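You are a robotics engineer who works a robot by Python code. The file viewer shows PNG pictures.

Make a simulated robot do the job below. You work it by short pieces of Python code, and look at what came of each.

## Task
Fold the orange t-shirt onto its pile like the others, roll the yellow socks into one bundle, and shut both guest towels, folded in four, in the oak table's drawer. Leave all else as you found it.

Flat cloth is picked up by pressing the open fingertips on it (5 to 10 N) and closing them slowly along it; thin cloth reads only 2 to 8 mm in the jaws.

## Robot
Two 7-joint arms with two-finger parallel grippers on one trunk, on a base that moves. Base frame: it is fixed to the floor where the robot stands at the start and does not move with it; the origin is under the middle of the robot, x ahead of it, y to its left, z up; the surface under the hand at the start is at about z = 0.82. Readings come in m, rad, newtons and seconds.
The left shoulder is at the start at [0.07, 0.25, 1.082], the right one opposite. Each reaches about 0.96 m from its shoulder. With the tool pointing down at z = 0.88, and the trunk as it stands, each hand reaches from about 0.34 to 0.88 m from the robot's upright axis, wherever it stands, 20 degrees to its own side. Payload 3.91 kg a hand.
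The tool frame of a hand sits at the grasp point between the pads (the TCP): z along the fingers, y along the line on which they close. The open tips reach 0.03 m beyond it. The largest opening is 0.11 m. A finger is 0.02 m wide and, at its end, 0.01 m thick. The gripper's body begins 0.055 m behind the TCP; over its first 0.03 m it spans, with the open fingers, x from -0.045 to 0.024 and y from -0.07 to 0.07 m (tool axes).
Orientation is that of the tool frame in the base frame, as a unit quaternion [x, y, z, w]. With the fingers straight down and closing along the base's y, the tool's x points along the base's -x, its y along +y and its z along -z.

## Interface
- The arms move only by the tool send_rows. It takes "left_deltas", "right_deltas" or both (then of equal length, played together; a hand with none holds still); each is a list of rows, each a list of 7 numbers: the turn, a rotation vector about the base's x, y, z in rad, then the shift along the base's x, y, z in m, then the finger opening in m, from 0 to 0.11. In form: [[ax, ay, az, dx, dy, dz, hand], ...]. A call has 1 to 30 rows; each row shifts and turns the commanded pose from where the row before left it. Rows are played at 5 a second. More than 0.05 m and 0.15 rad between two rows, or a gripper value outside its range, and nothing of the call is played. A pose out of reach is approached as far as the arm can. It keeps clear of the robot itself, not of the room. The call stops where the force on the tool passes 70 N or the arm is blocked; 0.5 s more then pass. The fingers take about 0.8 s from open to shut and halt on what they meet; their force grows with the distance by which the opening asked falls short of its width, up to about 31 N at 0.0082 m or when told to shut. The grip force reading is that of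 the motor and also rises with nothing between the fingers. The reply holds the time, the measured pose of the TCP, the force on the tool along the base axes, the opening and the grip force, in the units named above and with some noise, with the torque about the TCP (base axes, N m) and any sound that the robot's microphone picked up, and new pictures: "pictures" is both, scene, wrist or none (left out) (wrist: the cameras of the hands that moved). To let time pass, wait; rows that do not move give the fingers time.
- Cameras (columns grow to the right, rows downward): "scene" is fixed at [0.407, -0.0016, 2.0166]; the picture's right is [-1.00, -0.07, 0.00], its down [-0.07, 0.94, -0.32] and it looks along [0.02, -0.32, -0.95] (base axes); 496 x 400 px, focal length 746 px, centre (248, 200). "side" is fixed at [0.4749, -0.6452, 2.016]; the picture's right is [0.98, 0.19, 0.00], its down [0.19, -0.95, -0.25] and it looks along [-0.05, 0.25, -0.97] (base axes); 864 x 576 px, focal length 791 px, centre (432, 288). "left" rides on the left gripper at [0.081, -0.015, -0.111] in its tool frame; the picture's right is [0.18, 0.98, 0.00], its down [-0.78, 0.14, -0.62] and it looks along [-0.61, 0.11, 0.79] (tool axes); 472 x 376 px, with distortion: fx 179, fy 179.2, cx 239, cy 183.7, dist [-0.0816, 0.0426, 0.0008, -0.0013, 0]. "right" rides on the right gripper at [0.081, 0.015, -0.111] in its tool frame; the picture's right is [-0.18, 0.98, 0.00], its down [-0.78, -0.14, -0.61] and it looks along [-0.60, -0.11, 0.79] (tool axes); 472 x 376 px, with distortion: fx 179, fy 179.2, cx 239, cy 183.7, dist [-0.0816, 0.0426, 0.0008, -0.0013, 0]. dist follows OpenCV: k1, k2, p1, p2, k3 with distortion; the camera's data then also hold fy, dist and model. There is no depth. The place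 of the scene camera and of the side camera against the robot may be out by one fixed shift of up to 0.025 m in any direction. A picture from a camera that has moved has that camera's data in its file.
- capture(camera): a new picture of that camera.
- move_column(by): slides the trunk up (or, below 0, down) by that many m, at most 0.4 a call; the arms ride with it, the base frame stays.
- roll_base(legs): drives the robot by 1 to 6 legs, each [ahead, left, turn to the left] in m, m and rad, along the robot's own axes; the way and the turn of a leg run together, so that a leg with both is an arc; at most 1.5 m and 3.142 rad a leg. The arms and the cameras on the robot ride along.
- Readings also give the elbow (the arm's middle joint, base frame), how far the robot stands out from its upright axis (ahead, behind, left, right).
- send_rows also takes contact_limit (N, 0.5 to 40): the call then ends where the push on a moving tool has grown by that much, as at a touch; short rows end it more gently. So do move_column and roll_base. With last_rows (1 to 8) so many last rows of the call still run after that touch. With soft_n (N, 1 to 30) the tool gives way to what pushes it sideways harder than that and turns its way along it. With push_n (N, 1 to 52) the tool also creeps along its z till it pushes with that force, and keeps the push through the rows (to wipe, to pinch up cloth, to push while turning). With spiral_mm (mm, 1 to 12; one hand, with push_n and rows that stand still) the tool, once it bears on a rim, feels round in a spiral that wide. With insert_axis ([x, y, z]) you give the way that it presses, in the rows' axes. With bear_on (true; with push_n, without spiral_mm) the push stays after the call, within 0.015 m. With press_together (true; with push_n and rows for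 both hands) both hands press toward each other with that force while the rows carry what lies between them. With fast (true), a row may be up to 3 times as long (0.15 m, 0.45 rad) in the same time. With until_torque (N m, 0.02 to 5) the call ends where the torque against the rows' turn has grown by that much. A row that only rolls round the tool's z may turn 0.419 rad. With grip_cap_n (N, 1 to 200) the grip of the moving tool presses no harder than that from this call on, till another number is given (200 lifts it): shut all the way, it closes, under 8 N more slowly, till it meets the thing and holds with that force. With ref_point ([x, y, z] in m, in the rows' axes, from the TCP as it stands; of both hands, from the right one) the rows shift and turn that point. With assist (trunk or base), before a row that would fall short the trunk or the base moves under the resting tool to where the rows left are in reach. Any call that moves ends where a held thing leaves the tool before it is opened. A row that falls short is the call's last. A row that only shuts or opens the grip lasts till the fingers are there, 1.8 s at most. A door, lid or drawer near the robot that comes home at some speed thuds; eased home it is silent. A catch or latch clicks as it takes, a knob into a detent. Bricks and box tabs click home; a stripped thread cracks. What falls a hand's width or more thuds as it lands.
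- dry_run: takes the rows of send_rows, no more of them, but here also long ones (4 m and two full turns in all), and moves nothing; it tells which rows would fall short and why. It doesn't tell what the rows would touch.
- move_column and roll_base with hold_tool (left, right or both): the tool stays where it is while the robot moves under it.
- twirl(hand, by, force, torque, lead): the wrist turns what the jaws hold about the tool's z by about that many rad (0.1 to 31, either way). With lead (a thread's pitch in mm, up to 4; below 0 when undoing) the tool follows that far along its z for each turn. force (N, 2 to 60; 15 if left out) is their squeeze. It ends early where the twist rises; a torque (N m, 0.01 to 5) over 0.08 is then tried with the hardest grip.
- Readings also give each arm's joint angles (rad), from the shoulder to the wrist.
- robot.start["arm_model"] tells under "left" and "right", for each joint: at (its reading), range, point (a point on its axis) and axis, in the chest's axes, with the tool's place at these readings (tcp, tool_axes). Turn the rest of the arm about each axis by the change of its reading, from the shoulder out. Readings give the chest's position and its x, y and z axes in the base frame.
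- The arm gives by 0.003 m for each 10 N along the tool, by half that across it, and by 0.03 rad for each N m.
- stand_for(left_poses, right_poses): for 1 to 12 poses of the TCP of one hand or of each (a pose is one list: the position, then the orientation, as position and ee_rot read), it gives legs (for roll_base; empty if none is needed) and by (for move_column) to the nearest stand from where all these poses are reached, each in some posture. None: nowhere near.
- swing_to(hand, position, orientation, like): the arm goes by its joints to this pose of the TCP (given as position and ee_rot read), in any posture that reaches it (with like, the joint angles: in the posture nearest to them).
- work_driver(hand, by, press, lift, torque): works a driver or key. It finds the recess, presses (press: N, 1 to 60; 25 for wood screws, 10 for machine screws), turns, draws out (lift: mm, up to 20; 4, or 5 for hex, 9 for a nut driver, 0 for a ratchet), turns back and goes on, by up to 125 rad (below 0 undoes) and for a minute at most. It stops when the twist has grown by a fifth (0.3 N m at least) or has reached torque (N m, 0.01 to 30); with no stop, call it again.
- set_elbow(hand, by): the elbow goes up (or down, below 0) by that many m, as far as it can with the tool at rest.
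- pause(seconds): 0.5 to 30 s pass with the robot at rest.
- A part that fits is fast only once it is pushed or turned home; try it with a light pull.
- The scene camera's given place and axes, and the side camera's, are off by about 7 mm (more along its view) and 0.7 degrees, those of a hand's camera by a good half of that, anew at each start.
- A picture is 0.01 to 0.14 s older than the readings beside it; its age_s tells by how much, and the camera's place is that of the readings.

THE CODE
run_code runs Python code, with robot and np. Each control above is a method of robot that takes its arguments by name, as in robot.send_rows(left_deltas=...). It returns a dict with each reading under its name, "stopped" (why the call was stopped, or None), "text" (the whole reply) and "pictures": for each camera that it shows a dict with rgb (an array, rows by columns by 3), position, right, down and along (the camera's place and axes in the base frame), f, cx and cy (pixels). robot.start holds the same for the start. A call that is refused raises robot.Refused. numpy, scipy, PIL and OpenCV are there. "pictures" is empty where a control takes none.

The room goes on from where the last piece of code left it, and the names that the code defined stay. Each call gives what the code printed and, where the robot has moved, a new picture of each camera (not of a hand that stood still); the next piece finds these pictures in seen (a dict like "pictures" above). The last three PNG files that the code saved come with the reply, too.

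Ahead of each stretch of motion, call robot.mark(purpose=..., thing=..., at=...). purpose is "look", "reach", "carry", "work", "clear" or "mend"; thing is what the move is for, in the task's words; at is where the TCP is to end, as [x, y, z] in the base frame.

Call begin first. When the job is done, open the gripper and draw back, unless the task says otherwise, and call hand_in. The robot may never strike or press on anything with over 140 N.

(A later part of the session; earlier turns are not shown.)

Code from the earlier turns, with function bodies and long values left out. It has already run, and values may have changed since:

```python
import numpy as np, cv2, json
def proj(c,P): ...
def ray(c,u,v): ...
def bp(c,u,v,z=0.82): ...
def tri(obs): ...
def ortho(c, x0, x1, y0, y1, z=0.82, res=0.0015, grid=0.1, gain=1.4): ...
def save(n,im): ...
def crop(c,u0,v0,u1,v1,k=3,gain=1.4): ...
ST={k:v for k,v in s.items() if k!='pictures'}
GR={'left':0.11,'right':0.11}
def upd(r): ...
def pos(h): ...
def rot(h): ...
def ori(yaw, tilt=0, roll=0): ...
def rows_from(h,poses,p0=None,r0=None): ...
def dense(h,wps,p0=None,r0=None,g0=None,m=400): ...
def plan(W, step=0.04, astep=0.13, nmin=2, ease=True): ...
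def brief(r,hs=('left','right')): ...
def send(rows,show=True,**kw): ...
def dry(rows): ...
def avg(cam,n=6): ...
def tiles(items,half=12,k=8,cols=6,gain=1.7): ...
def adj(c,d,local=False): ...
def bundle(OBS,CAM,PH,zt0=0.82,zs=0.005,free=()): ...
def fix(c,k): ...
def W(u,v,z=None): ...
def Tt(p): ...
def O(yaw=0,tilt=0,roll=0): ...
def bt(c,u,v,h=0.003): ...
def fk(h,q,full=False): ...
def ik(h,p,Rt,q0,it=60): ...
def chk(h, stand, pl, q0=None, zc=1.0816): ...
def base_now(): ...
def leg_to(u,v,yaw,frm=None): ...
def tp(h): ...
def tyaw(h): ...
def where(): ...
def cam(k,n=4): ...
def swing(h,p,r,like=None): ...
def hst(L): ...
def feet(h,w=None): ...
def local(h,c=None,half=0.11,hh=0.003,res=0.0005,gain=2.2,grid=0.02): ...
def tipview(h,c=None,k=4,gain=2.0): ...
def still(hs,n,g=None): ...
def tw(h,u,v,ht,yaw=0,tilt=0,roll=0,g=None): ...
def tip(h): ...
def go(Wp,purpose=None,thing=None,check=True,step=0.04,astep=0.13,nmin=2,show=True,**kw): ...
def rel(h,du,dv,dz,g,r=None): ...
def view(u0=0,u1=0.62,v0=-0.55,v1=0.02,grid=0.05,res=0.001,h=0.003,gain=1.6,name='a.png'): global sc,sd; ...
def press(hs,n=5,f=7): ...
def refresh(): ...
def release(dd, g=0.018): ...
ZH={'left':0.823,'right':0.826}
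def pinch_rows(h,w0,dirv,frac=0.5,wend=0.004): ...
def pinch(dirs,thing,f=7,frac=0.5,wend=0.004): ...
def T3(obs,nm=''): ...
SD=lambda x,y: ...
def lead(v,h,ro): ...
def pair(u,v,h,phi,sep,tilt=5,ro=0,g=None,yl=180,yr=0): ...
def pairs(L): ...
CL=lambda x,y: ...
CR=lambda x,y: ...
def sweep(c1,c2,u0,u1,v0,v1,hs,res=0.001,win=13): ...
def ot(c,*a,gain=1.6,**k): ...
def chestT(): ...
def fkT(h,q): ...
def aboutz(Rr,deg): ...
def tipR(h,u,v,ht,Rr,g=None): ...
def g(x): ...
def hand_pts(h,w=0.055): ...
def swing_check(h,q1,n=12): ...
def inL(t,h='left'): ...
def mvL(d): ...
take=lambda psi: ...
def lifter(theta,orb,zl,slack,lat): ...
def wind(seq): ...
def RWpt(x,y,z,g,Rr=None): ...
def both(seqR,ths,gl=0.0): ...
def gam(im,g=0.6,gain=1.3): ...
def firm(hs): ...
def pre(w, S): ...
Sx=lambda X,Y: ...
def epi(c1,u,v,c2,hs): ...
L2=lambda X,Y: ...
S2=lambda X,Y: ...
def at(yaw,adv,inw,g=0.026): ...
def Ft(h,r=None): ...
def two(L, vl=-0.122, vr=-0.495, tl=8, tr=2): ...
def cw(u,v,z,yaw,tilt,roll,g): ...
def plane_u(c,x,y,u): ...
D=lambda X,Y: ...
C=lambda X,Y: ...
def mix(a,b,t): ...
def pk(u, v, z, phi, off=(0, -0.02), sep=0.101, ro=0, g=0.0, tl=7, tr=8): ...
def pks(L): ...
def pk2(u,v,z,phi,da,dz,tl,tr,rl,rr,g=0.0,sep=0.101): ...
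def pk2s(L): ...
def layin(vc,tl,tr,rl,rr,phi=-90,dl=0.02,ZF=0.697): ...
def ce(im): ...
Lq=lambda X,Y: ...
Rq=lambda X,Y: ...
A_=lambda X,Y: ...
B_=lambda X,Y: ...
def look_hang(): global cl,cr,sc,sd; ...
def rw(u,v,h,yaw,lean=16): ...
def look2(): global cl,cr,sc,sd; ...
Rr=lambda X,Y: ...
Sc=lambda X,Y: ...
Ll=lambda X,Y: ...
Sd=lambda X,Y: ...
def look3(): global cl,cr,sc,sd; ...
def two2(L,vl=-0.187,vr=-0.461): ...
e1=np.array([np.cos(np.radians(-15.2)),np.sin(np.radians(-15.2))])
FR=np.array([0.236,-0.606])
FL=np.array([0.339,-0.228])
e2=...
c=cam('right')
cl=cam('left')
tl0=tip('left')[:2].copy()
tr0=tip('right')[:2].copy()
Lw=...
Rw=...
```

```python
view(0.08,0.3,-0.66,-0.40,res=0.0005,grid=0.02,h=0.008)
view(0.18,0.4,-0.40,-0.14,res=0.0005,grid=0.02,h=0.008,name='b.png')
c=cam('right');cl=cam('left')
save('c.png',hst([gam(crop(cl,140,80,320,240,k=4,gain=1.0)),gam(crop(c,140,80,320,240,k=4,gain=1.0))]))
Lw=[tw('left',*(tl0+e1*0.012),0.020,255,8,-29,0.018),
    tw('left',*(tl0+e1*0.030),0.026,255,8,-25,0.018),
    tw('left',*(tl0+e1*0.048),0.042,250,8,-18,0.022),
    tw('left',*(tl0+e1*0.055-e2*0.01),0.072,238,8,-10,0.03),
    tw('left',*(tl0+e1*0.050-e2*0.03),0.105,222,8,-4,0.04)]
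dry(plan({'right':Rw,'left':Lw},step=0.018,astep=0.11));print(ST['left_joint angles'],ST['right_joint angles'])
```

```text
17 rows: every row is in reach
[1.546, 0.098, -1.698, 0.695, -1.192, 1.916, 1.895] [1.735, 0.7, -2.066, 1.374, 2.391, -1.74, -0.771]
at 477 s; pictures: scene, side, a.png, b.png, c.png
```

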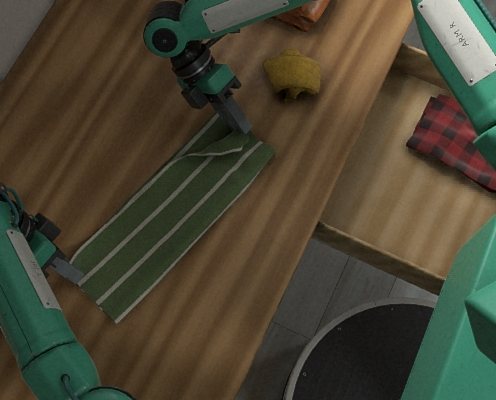

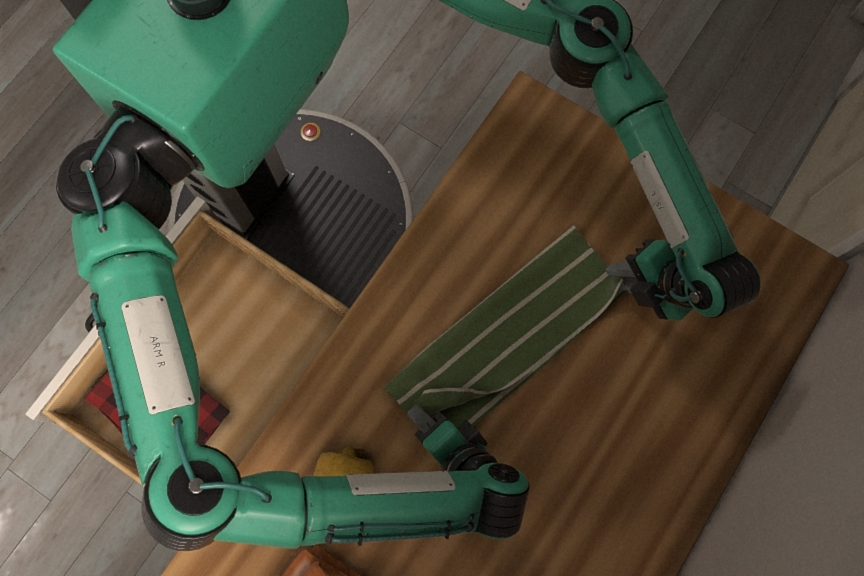

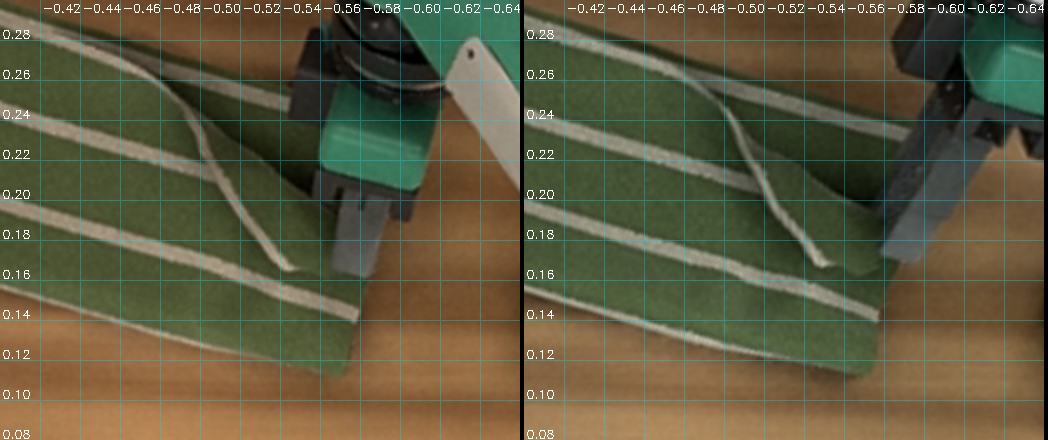

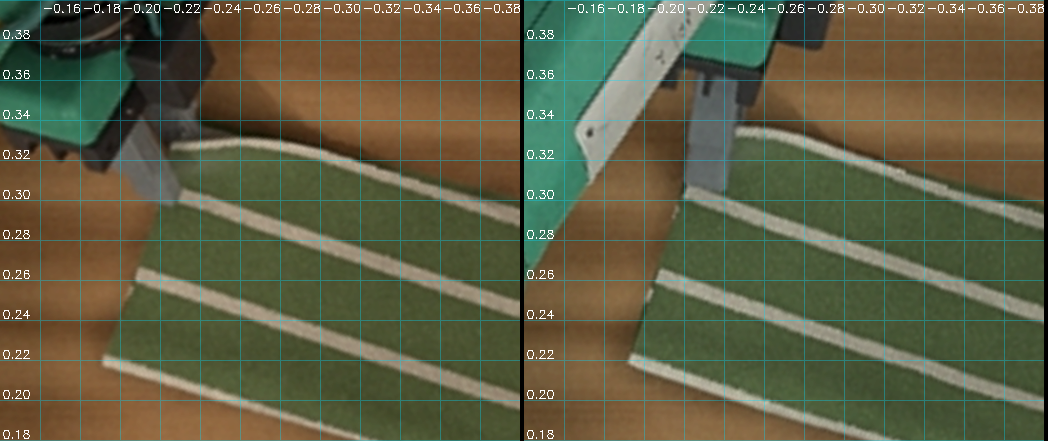

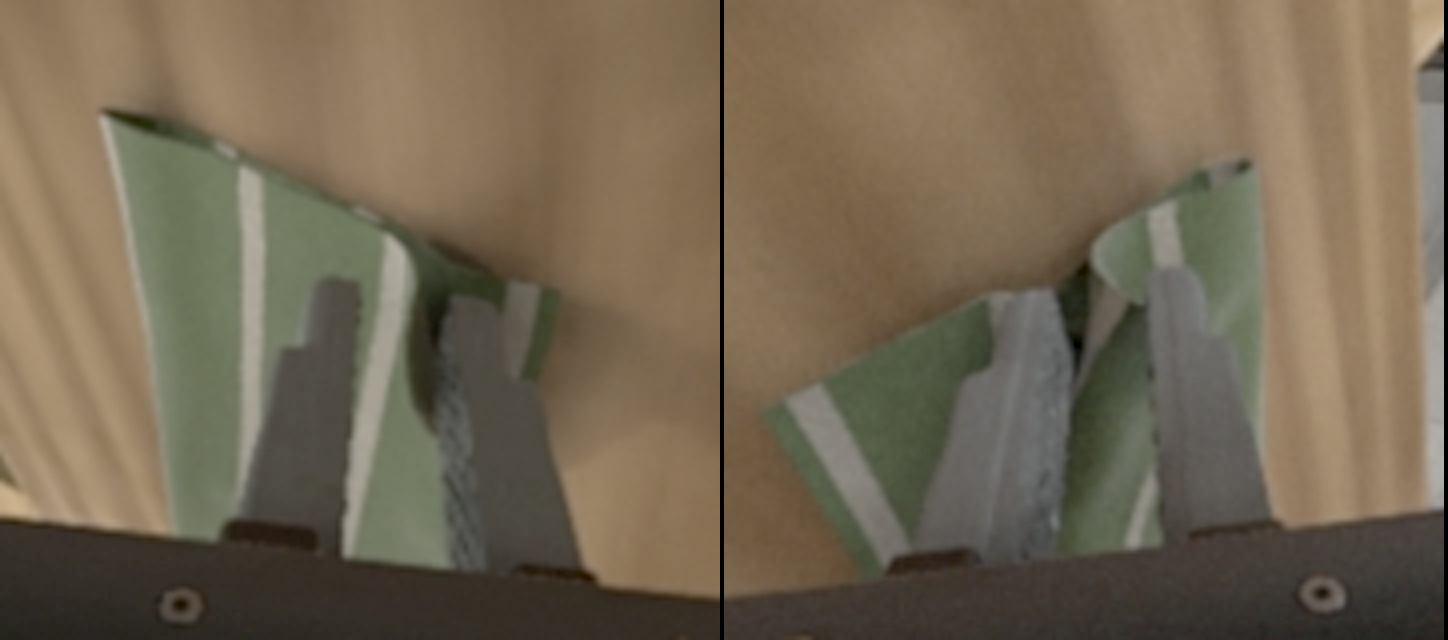

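```python
dd=np.array([np.cos(np.radians(-28)),np.sin(np.radians(-28))])
c2=tr0+e1*0.008+e2*0.016
Rw=[tw('right',*(tr0+e1*0.008+e2*0.008),0.020,75,2,15,0.03),
    tw('right',*c2,0.009,73,2,-6,0.03),
    tw('right',*(c2+dd*0.042),0.0085,69,2,-6,0.03),
    tw('right',*(c2+dd*0.086),0.008,65,2,-6,0.03),
    tw('right',*(c2+dd*0.098),0.055,58,2,-3,0.034)]
r=go({'right':Rw,'left':Lw},'work','green guest towel',step=0.018,astep=0.11)
view(0,0.5,-0.72,-0.12,res=0.001)
save('b.png',hst([gam(cam('left')['rgb']),gam(cam('right')['rgb'])]))
```

```text
t 481.1 stopped: None
  right p [ 0.5212 -0.5861  0.9113] F [-0.1, 0.4, -0.5] w 0.0334 g 0.2 q [1.984, 0.808, -2.115, 1.663, 1.789, -1.267, -0.243]
  left p [ 0.7255 -0.3032  0.9579] F [-0.7, 0.0, 0.0] w 0.041 g 0.1 q [1.696, 0.147, -1.641, 0.915, -1.312, 1.686, 1.497]
  > left joints allow a turn about the tool's z of: [4.363, -1.571]
  > right joints allow a turn about the tool's z of: [3.316, -2.618]
at 481 s; pictures: scene, right, left, side, a.png, b.png
```

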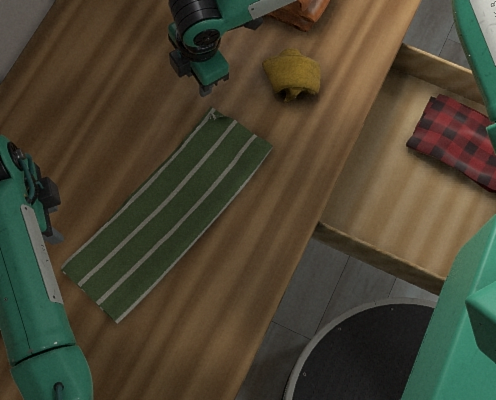

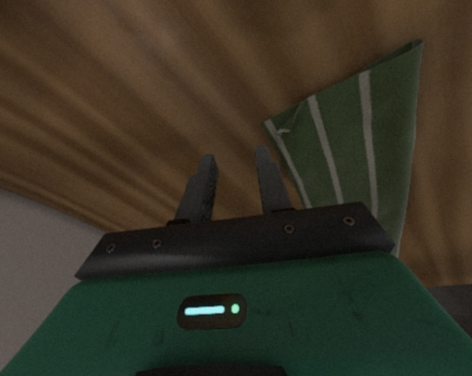

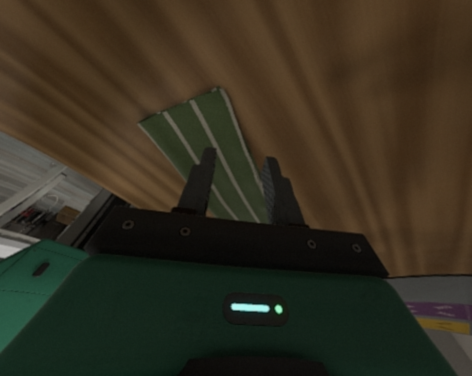

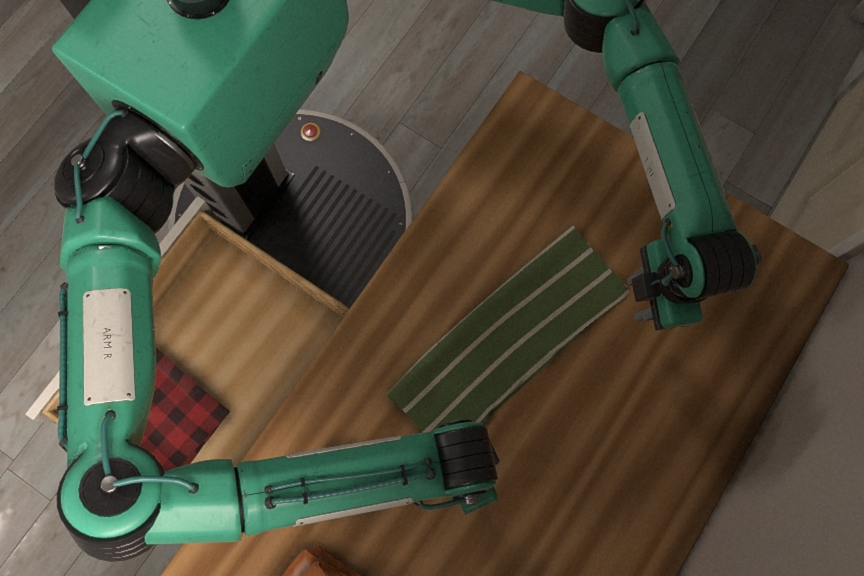

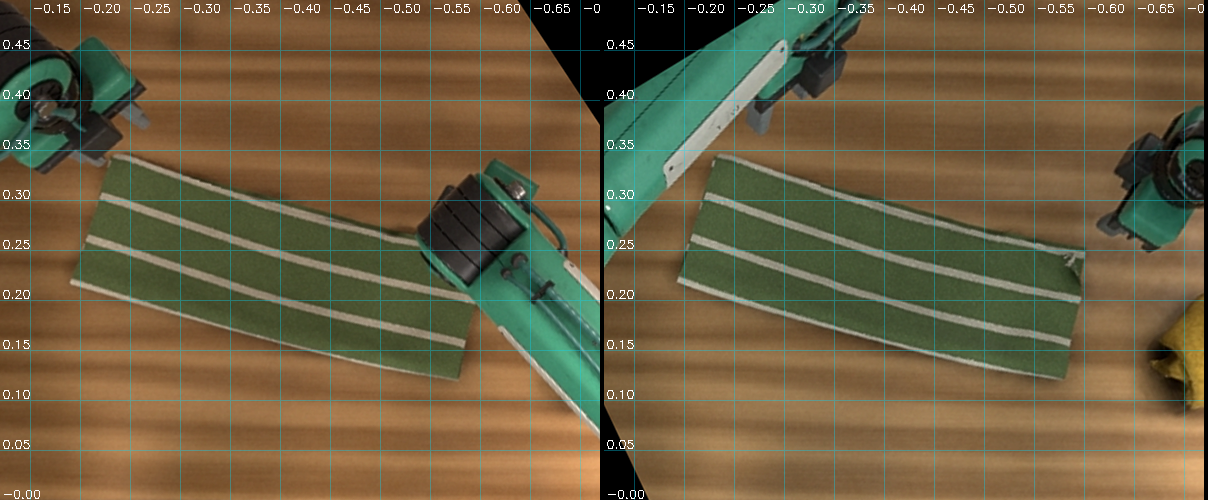

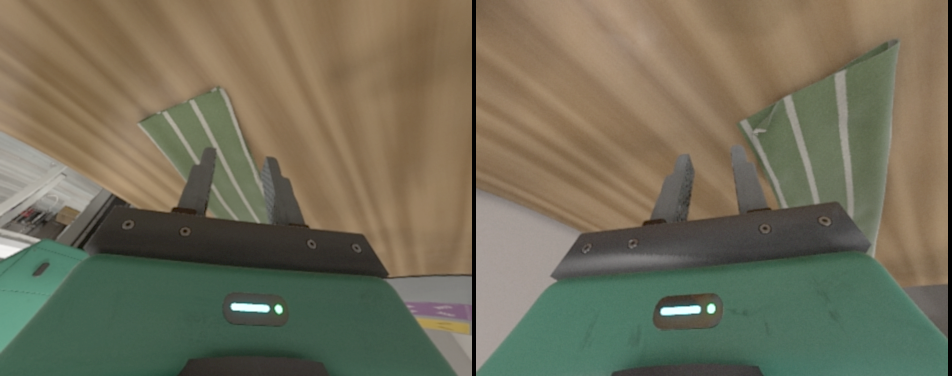

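```python
c=cam('right',8);sc=cam('scene',8)
save('a.png',hst([ot(c,0.18,0.28,-0.64,-0.53,h=0.005,res=0.00025,grid=0.02,gain=2.4),ot(sc,0.18,0.28,-0.64,-0.53,h=0.005,res=0.00025,grid=0.02,gain=2.0)]))
save('b.png',hst([gam(crop(c,250,90,330,170,k=8,gain=1.0)),gam(crop(sc,190,95,250,155,k=10,gain=1.0))]))
where()
```

```text
base [-0.362 -0.319  0.579] chest z 1.0847
  left uvz [ 0.3587 -0.2738  0.9579] yaw -138 zaxis [-0.15 -0.03 -0.99] w 0.041 elbow [ 0.1  -0.03  1.13]
  right uvz [ 0.2736 -0.6122  0.9113] yaw 58 zaxis [ 0.06  0.   -1.  ] w 0.0334 elbow [-0.02 -0.84  1.19]
at 481 s; pictures: a.png, b.png
```

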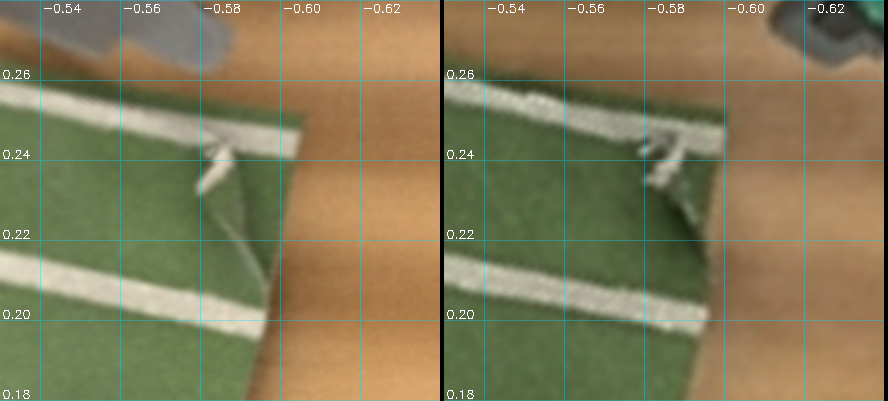

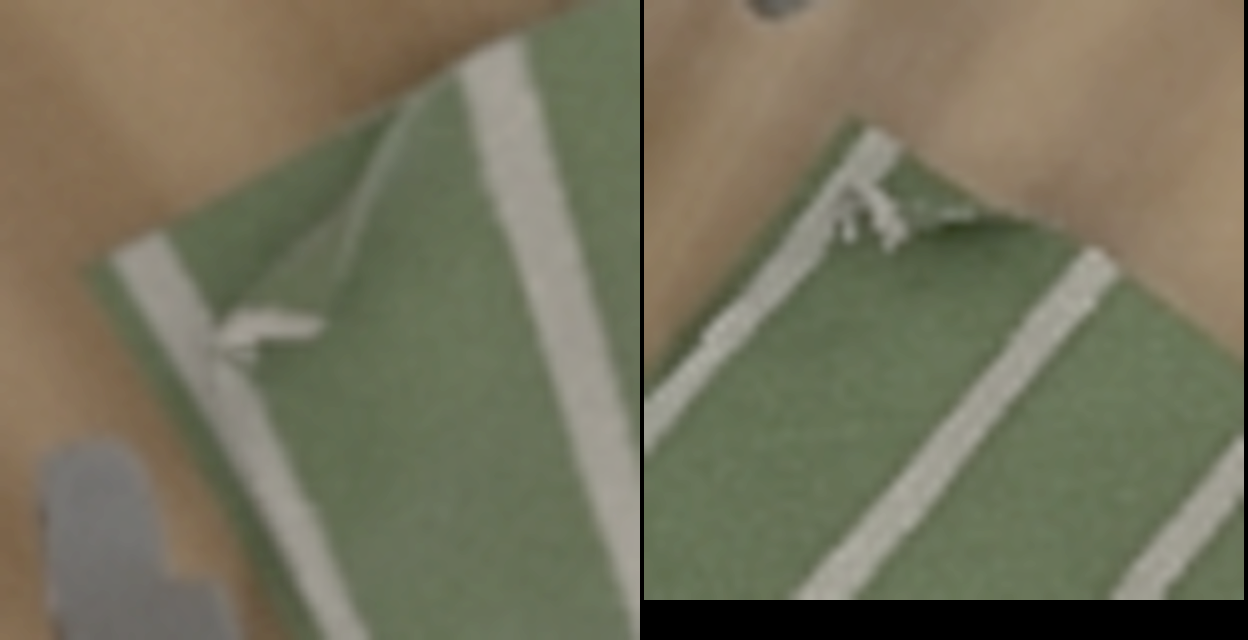

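```python
Rw=[tw('right',0.243,-0.588,0.040,36,1,-8,0.034),
    tw('right',0.2335,-0.581,0.0105,20,0,-10,0.034),
    tw('right',0.242,-0.606,0.010,20,0,-10,0.034),
    tw('right',0.250,-0.631,0.010,20,0,-10,0.034),
    tw('right',0.245,-0.640,0.06,10,2,-4,0.038)]
r=go({'right':Rw},'mend','green guest towel',step=0.02,astep=0.11)
view(0,0.5,-0.72,-0.12,res=0.001)
c=cam('right',4)
save('b.png',hst([gam(c['rgb']),ot(sc,0.18,0.28,-0.64,-0.53,h=0.005,res=0.00025,grid=0.02,gain=2.0)]))
```

```text
t 484.3 stopped: None
  right p [ 0.4838 -0.5994  0.9162] F [-0.1, 0.3, -0.4] w 0.0376 g 0.0 q [2.014, 0.881, -2.117, 1.752, 1.73, -1.347, 0.621]
  > right joints allow a turn about the tool's z of: [2.443, -3.491]
at 484 s; pictures: scene, right, side, a.png, b.png
```

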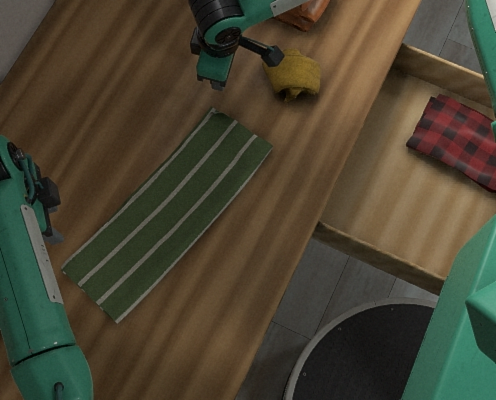

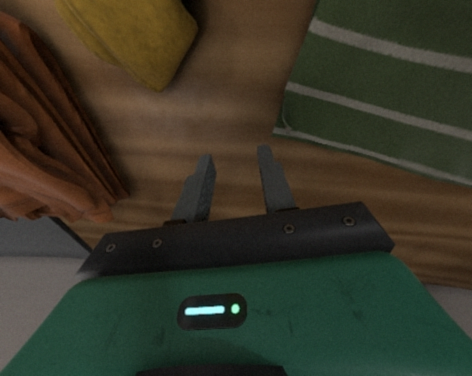

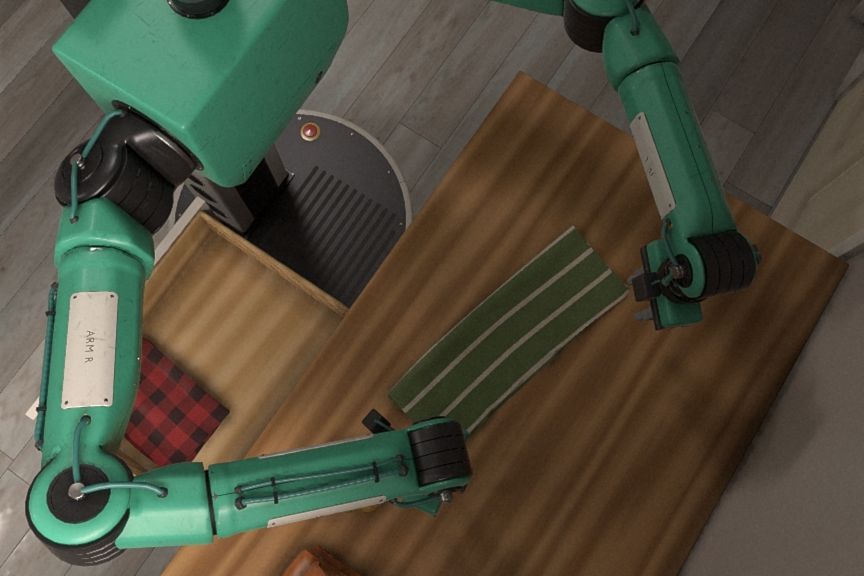

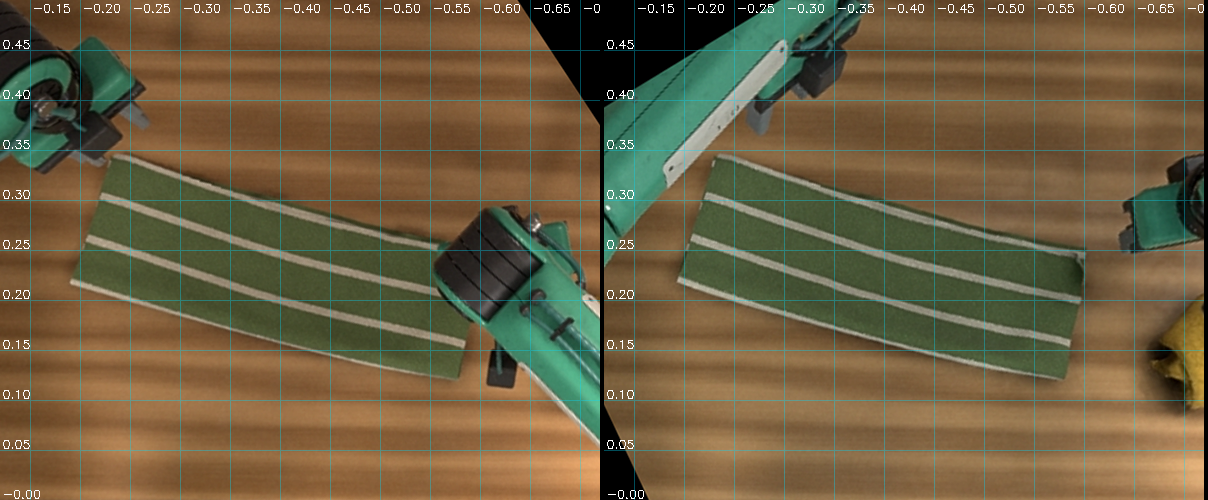

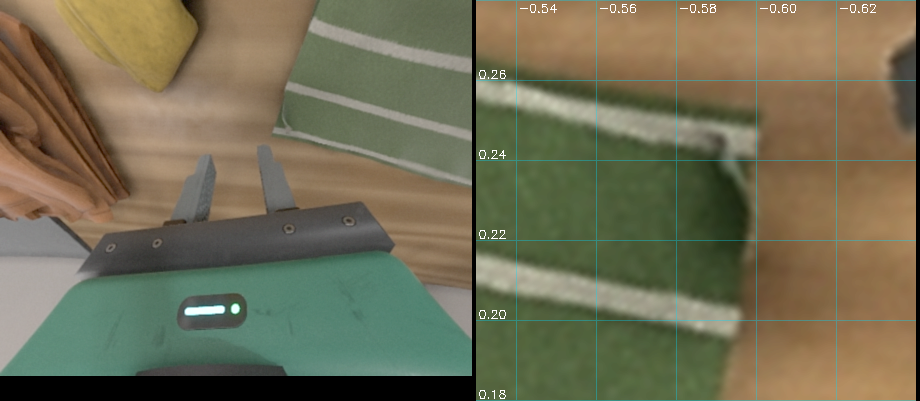

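```python
sd=cam('side',8);sc=cam('scene',8)
save('a.png',ot(sd,0.10,0.38,-0.64,-0.16,h=0.004,res=0.0004,grid=0.02,gain=1.7))
save('b.png',ot(sc,0.10,0.38,-0.64,-0.16,h=0.004,res=0.0004,grid=0.02,gain=1.9))
M=np.array([0.222,-0.399]);phi=-14
def wps(M,phi,sep=0.098):
    a=pair(*M,0.06,phi,sep+0.02,7,0,0.044);b=pair(*M,0.012,phi,sep,6,0,0.044);c_=pair(*M,0.26,phi,sep,7,0,0.044)
    return a,b,c_
a,b,c_=wps(M,phi)
L0=tw('left',0.33,-0.35,0.10,190,8,0,0.044);R0=tw('right',0.18,-0.51,0.09,-5,6,0,0.044)
rows=plan({'left':[L0,a[0],b[0],c_[0]],'right':[R0,a[1],b[1],c_[1]]},step=0.045)
dry(rows)
```

```text
30 rows: every row is in reach
at 484 s; pictures: scene, side, a.png, b.png
```

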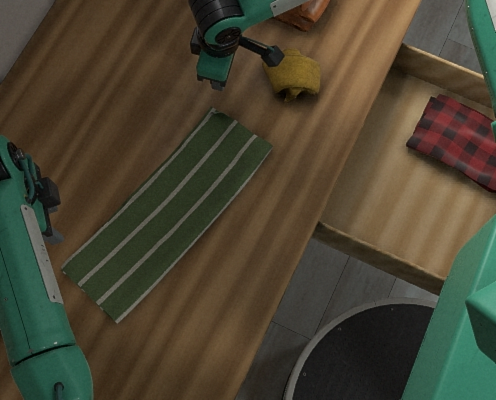

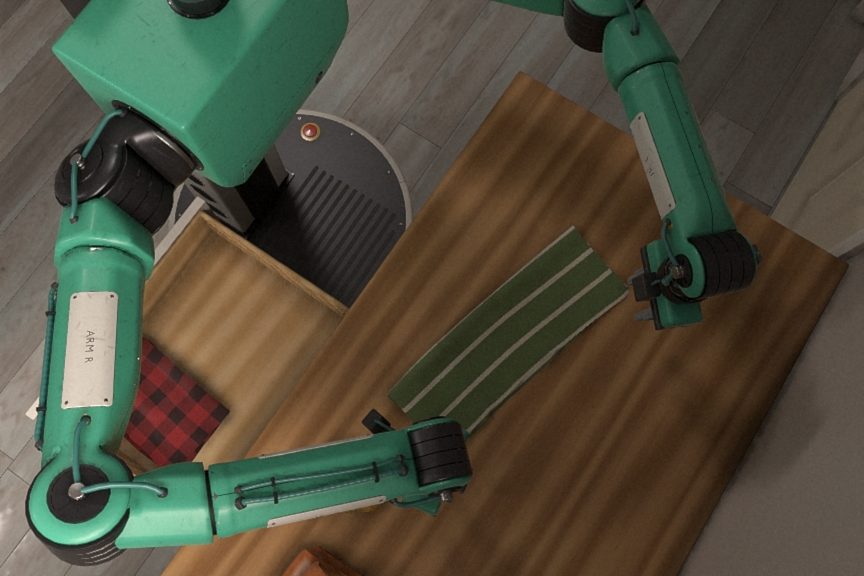

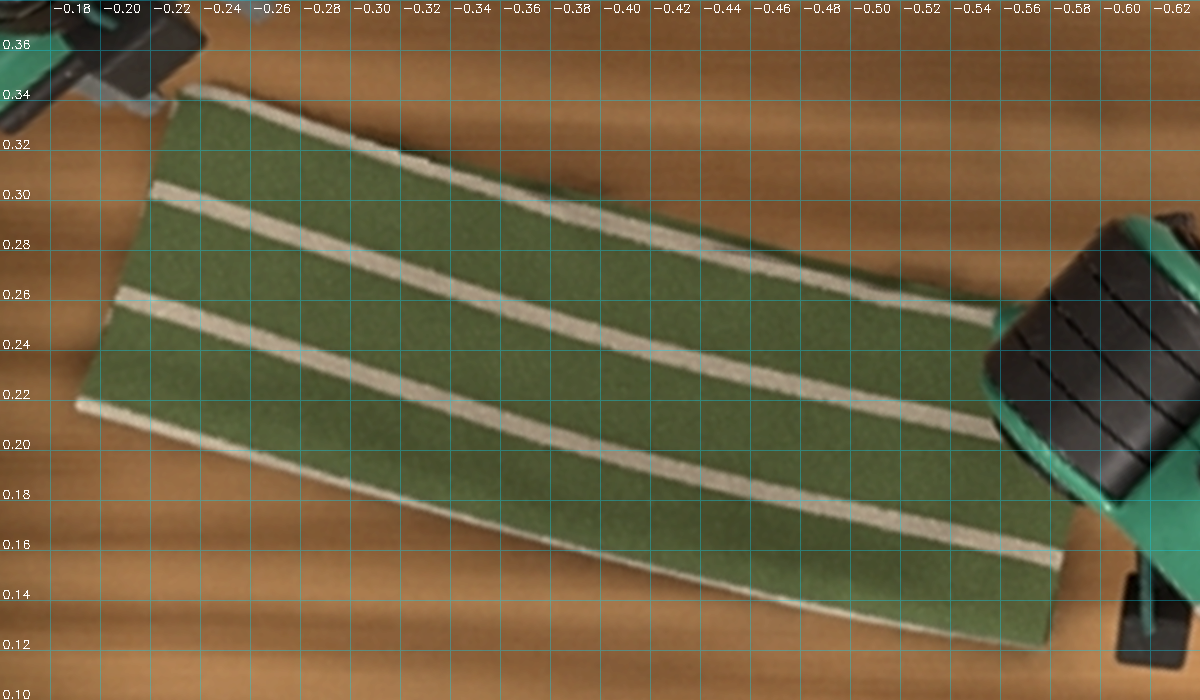

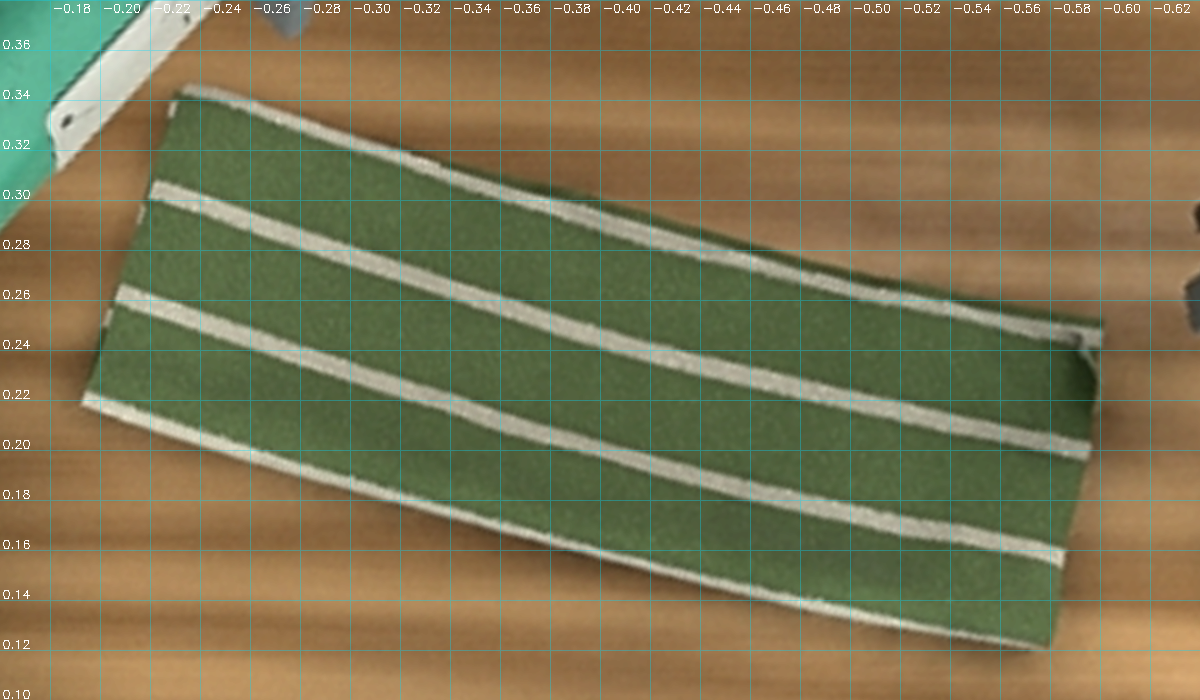

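```python
phi=-14.1;d=np.array([np.cos(np.radians(phi)),np.sin(np.radians(phi))])
NE=np.array([0.1616,-0.384]);FE=np.array([0.291,-0.4165])
pL=FE-d*0.019;pR=NE+d*0.017;print(np.linalg.norm(pL-pR))
Lw=[tw('left',0.325,-0.365,0.09,188,5,0,0.044),tw('left',*(pL+d*0.008),0.05,180+phi,4,0,0.044),tw('left',*pL,0.013,180+phi,3.5,0,0.044)]
Rw=[tw('right',0.19,-0.50,0.085,-4,7,0,0.044),tw('right',*(pR-d*0.008),0.05,phi,11,0,0.044),tw('right',*pR,0.016,phi,11,0,0.044)]
dry(plan({'left':Lw+[tw('left',*pL,0.003,180+phi,3.5,0,0.044),tw('left',*pL,0.26,180+phi,7,0,0.044)],'right':Rw+[tw('right',*pR,0.005,phi,11,0,0.044),tw('right',*pR,0.26,phi,8,0,0.044)]},step=0.048,astep=0.145))
r=go({'left':Lw,'right':Rw},'reach','green guest towel')
save('a.png',hst([local('left',half=0.08,res=0.0004),local('right',half=0.08,res=0.0004)]))
view(0.05,0.45,-0.65,-0.15,name='b.png')
print(tip('left'),tip('right'))
```

```text
0.09741892670531621
33 rows: every row is in reach
t 487.4 stopped: None
  left p [ 0.5968 -0.4012  0.8667] F [-0.9, -0.2, -0.1] w 0.0441 g 0.1 q [1.59, -0.016, -1.676, 1.119, -1.463, 1.522, 0.866]
  right p [ 0.5103 -0.3386  0.8713] F [0.2, 0.2, -0.2] w 0.0433 g 0.1 q [1.955, 0.403, -2.082, 1.955, 1.576, -1.15, 1.756]
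  > left joints allow a turn about the tool's z of: [3.84, -2.094]
  > right joints allow a turn about the tool's z of: [1.222, -2.967]
[ 0.27353994 -0.41197876  0.01375999] [ 0.17738633 -0.3876898   0.01584756]
at 487 s; pictures: scene, right, left, side, a.png, b.png
```

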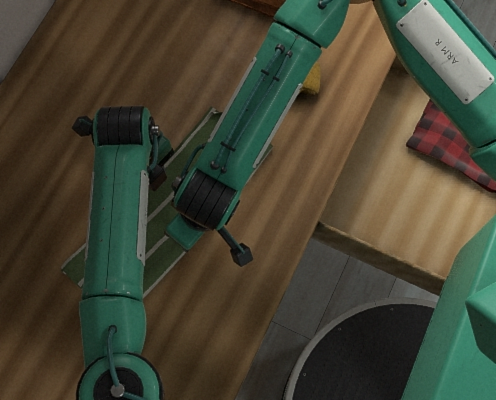

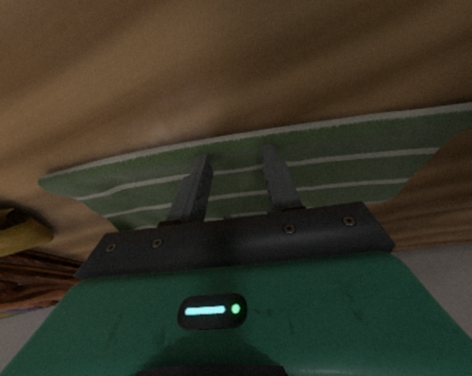

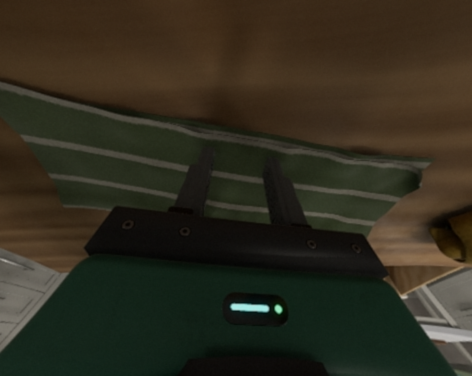

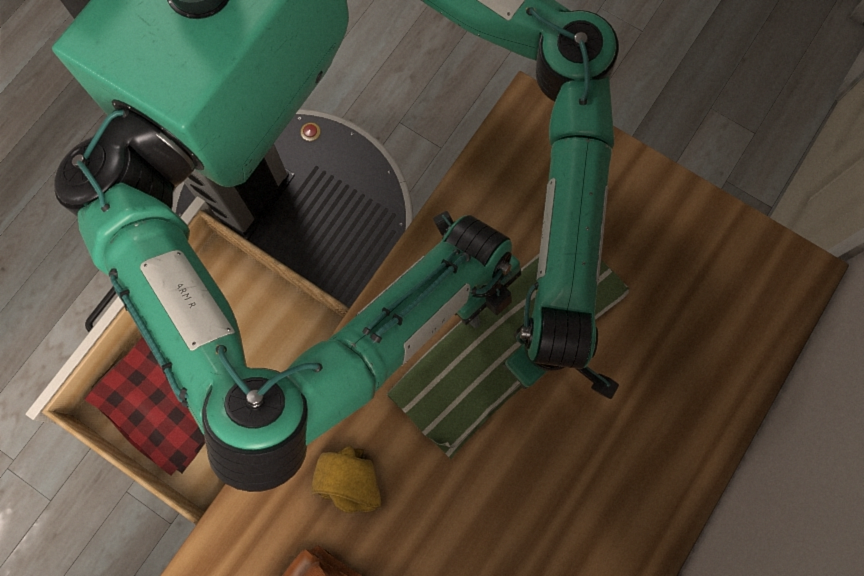

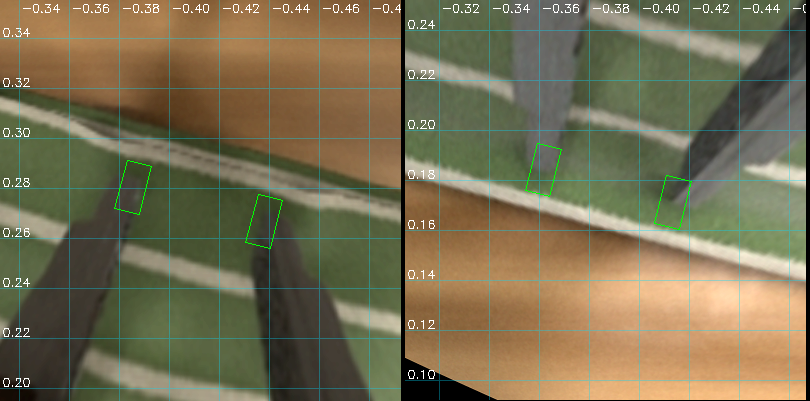

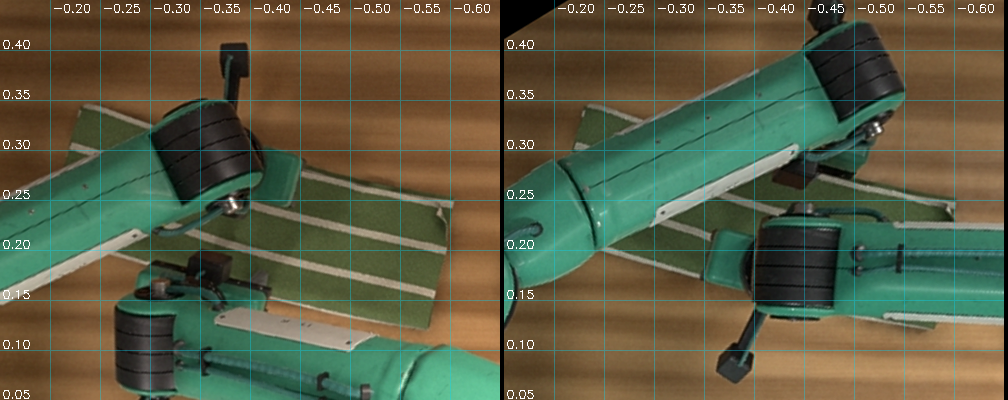

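```python
robot.mark(purpose='reach',thing='green guest towel',at=pos('left').tolist())
pinch({'left':[0,0],'right':[0,0]},'green guest towel',frac=0)
firm(['left','right'])
print([(h,ST[h+'_width'],ST[h+'_grasp_force']) for h in('left','right')])
c=cam('right');cl=cam('left')
save('c.png',hst([gam(crop(cl,140,80,320,240,k=4,gain=1.0),0.5,1.6),gam(crop(c,140,80,320,240,k=4,gain=1.0),0.5,1.4)]))
```

```text
press [('left', array([ 0.2728, -0.4117,  0.0006]), [-2.4, 1.1, 9.0]), ('right', array([ 0.1799, -0.3884,  0.0018]), [-1.1, 0.1, 7.9])] None
pinch None [('left', array([ 0.2726, -0.4115,  0.0008]), 0.0049, 4.3, [-2.1, 0.6, 6.9]), ('right', array([ 0.1804, -0.388 ,  0.0018]), 0.0049, 8.7, [1.5, 1.0, 7.3])]
firm [('left', 0.003, 31.0), ('right', 0.0038, 31.0)]
[('left', 0.003, 31.0), ('right', 0.0038, 31.0)]
at 500 s; pictures: scene, right, left, side, c.png
```

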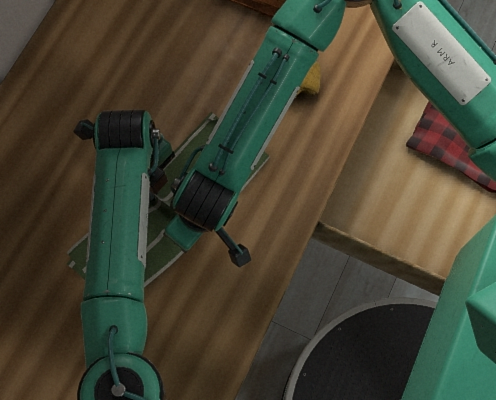

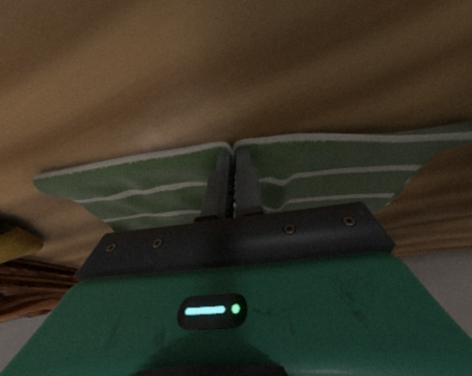

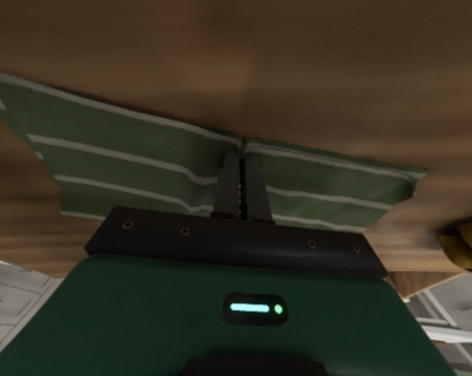

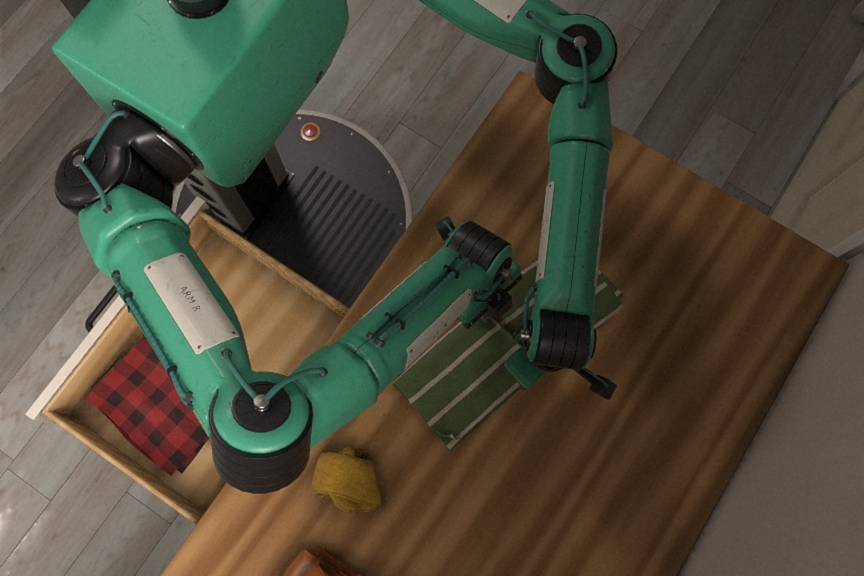

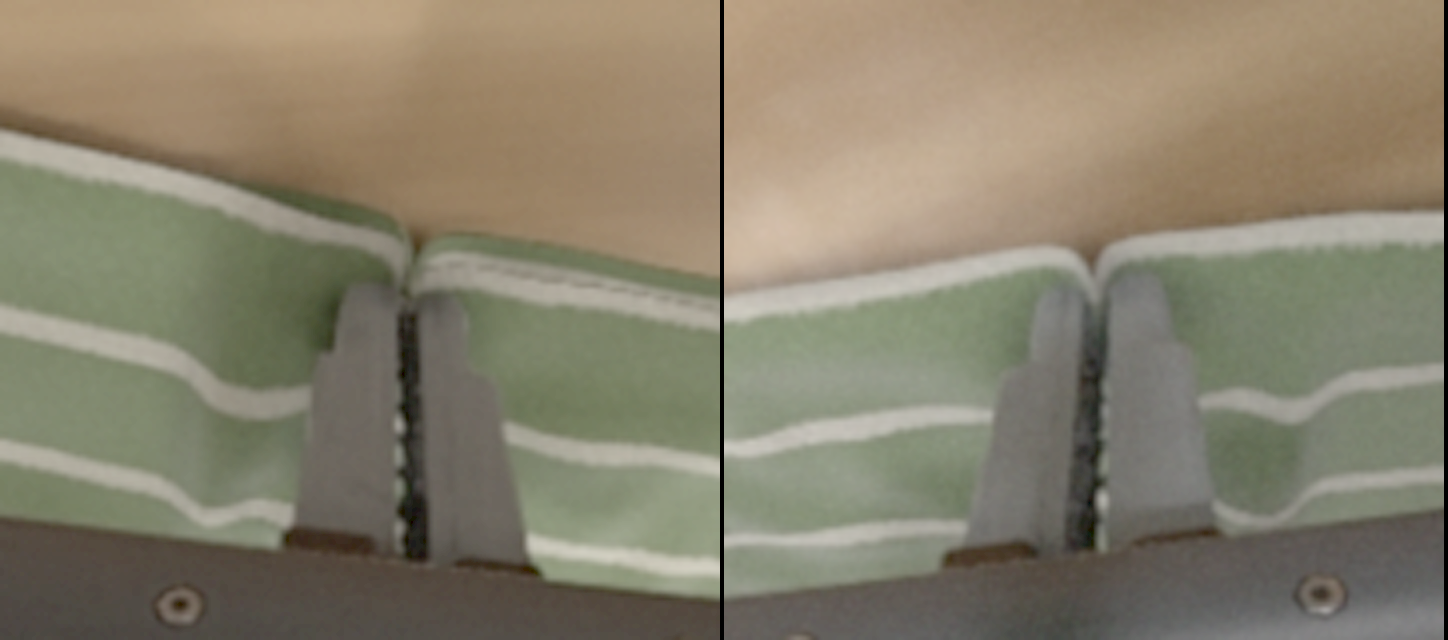

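```python
tl=tip('left')[:2].copy();tr=tip('right')[:2].copy()
Lw=[tw('left',*tl,0.03,180+phi,4,0,0.0),tw('left',*(tl+d*0.001),0.12,180+phi,6,0,0.0)]
Rw=[tw('right',*tr,0.03,phi,11,0,0.0),tw('right',*(tr-d*0.001),0.12,phi,10,0,0.0)]
r=go({'left':Lw,'right':Rw},'work','green guest towel',step=0.022)
c=cam('right');cl=cam('left')
save('c.png',hst([gam(crop(cl,100,40,360,260,k=3,gain=1.0),0.5,1.6),gam(crop(c,100,40,360,260,k=3,gain=1.0),0.5,1.4)]))
view(0.05,0.45,-0.65,-0.15,name='b.png')
```

```text
t 502.6 stopped: None
  left p [ 0.5973 -0.4018  0.9681] F [-1.3, 0.1, -0.3] w 0.0027 g 30.5 q [1.716, -0.035, -1.595, 1.059, -1.36, 1.681, 0.846]
  right p [ 0.5134 -0.3402  0.9716] F [0.4, -0.2, -0.6] w 0.0038 g 31.3 q [2.082, 0.442, -1.963, 1.915, 1.784, -1.299, 1.634]
  > left joints allow a turn about the tool's z of: [3.84, -2.269]
  > right joints allow a turn about the tool's z of: [1.396, -2.967]
at 503 s; pictures: scene, right, left, side, c.png, b.png
```

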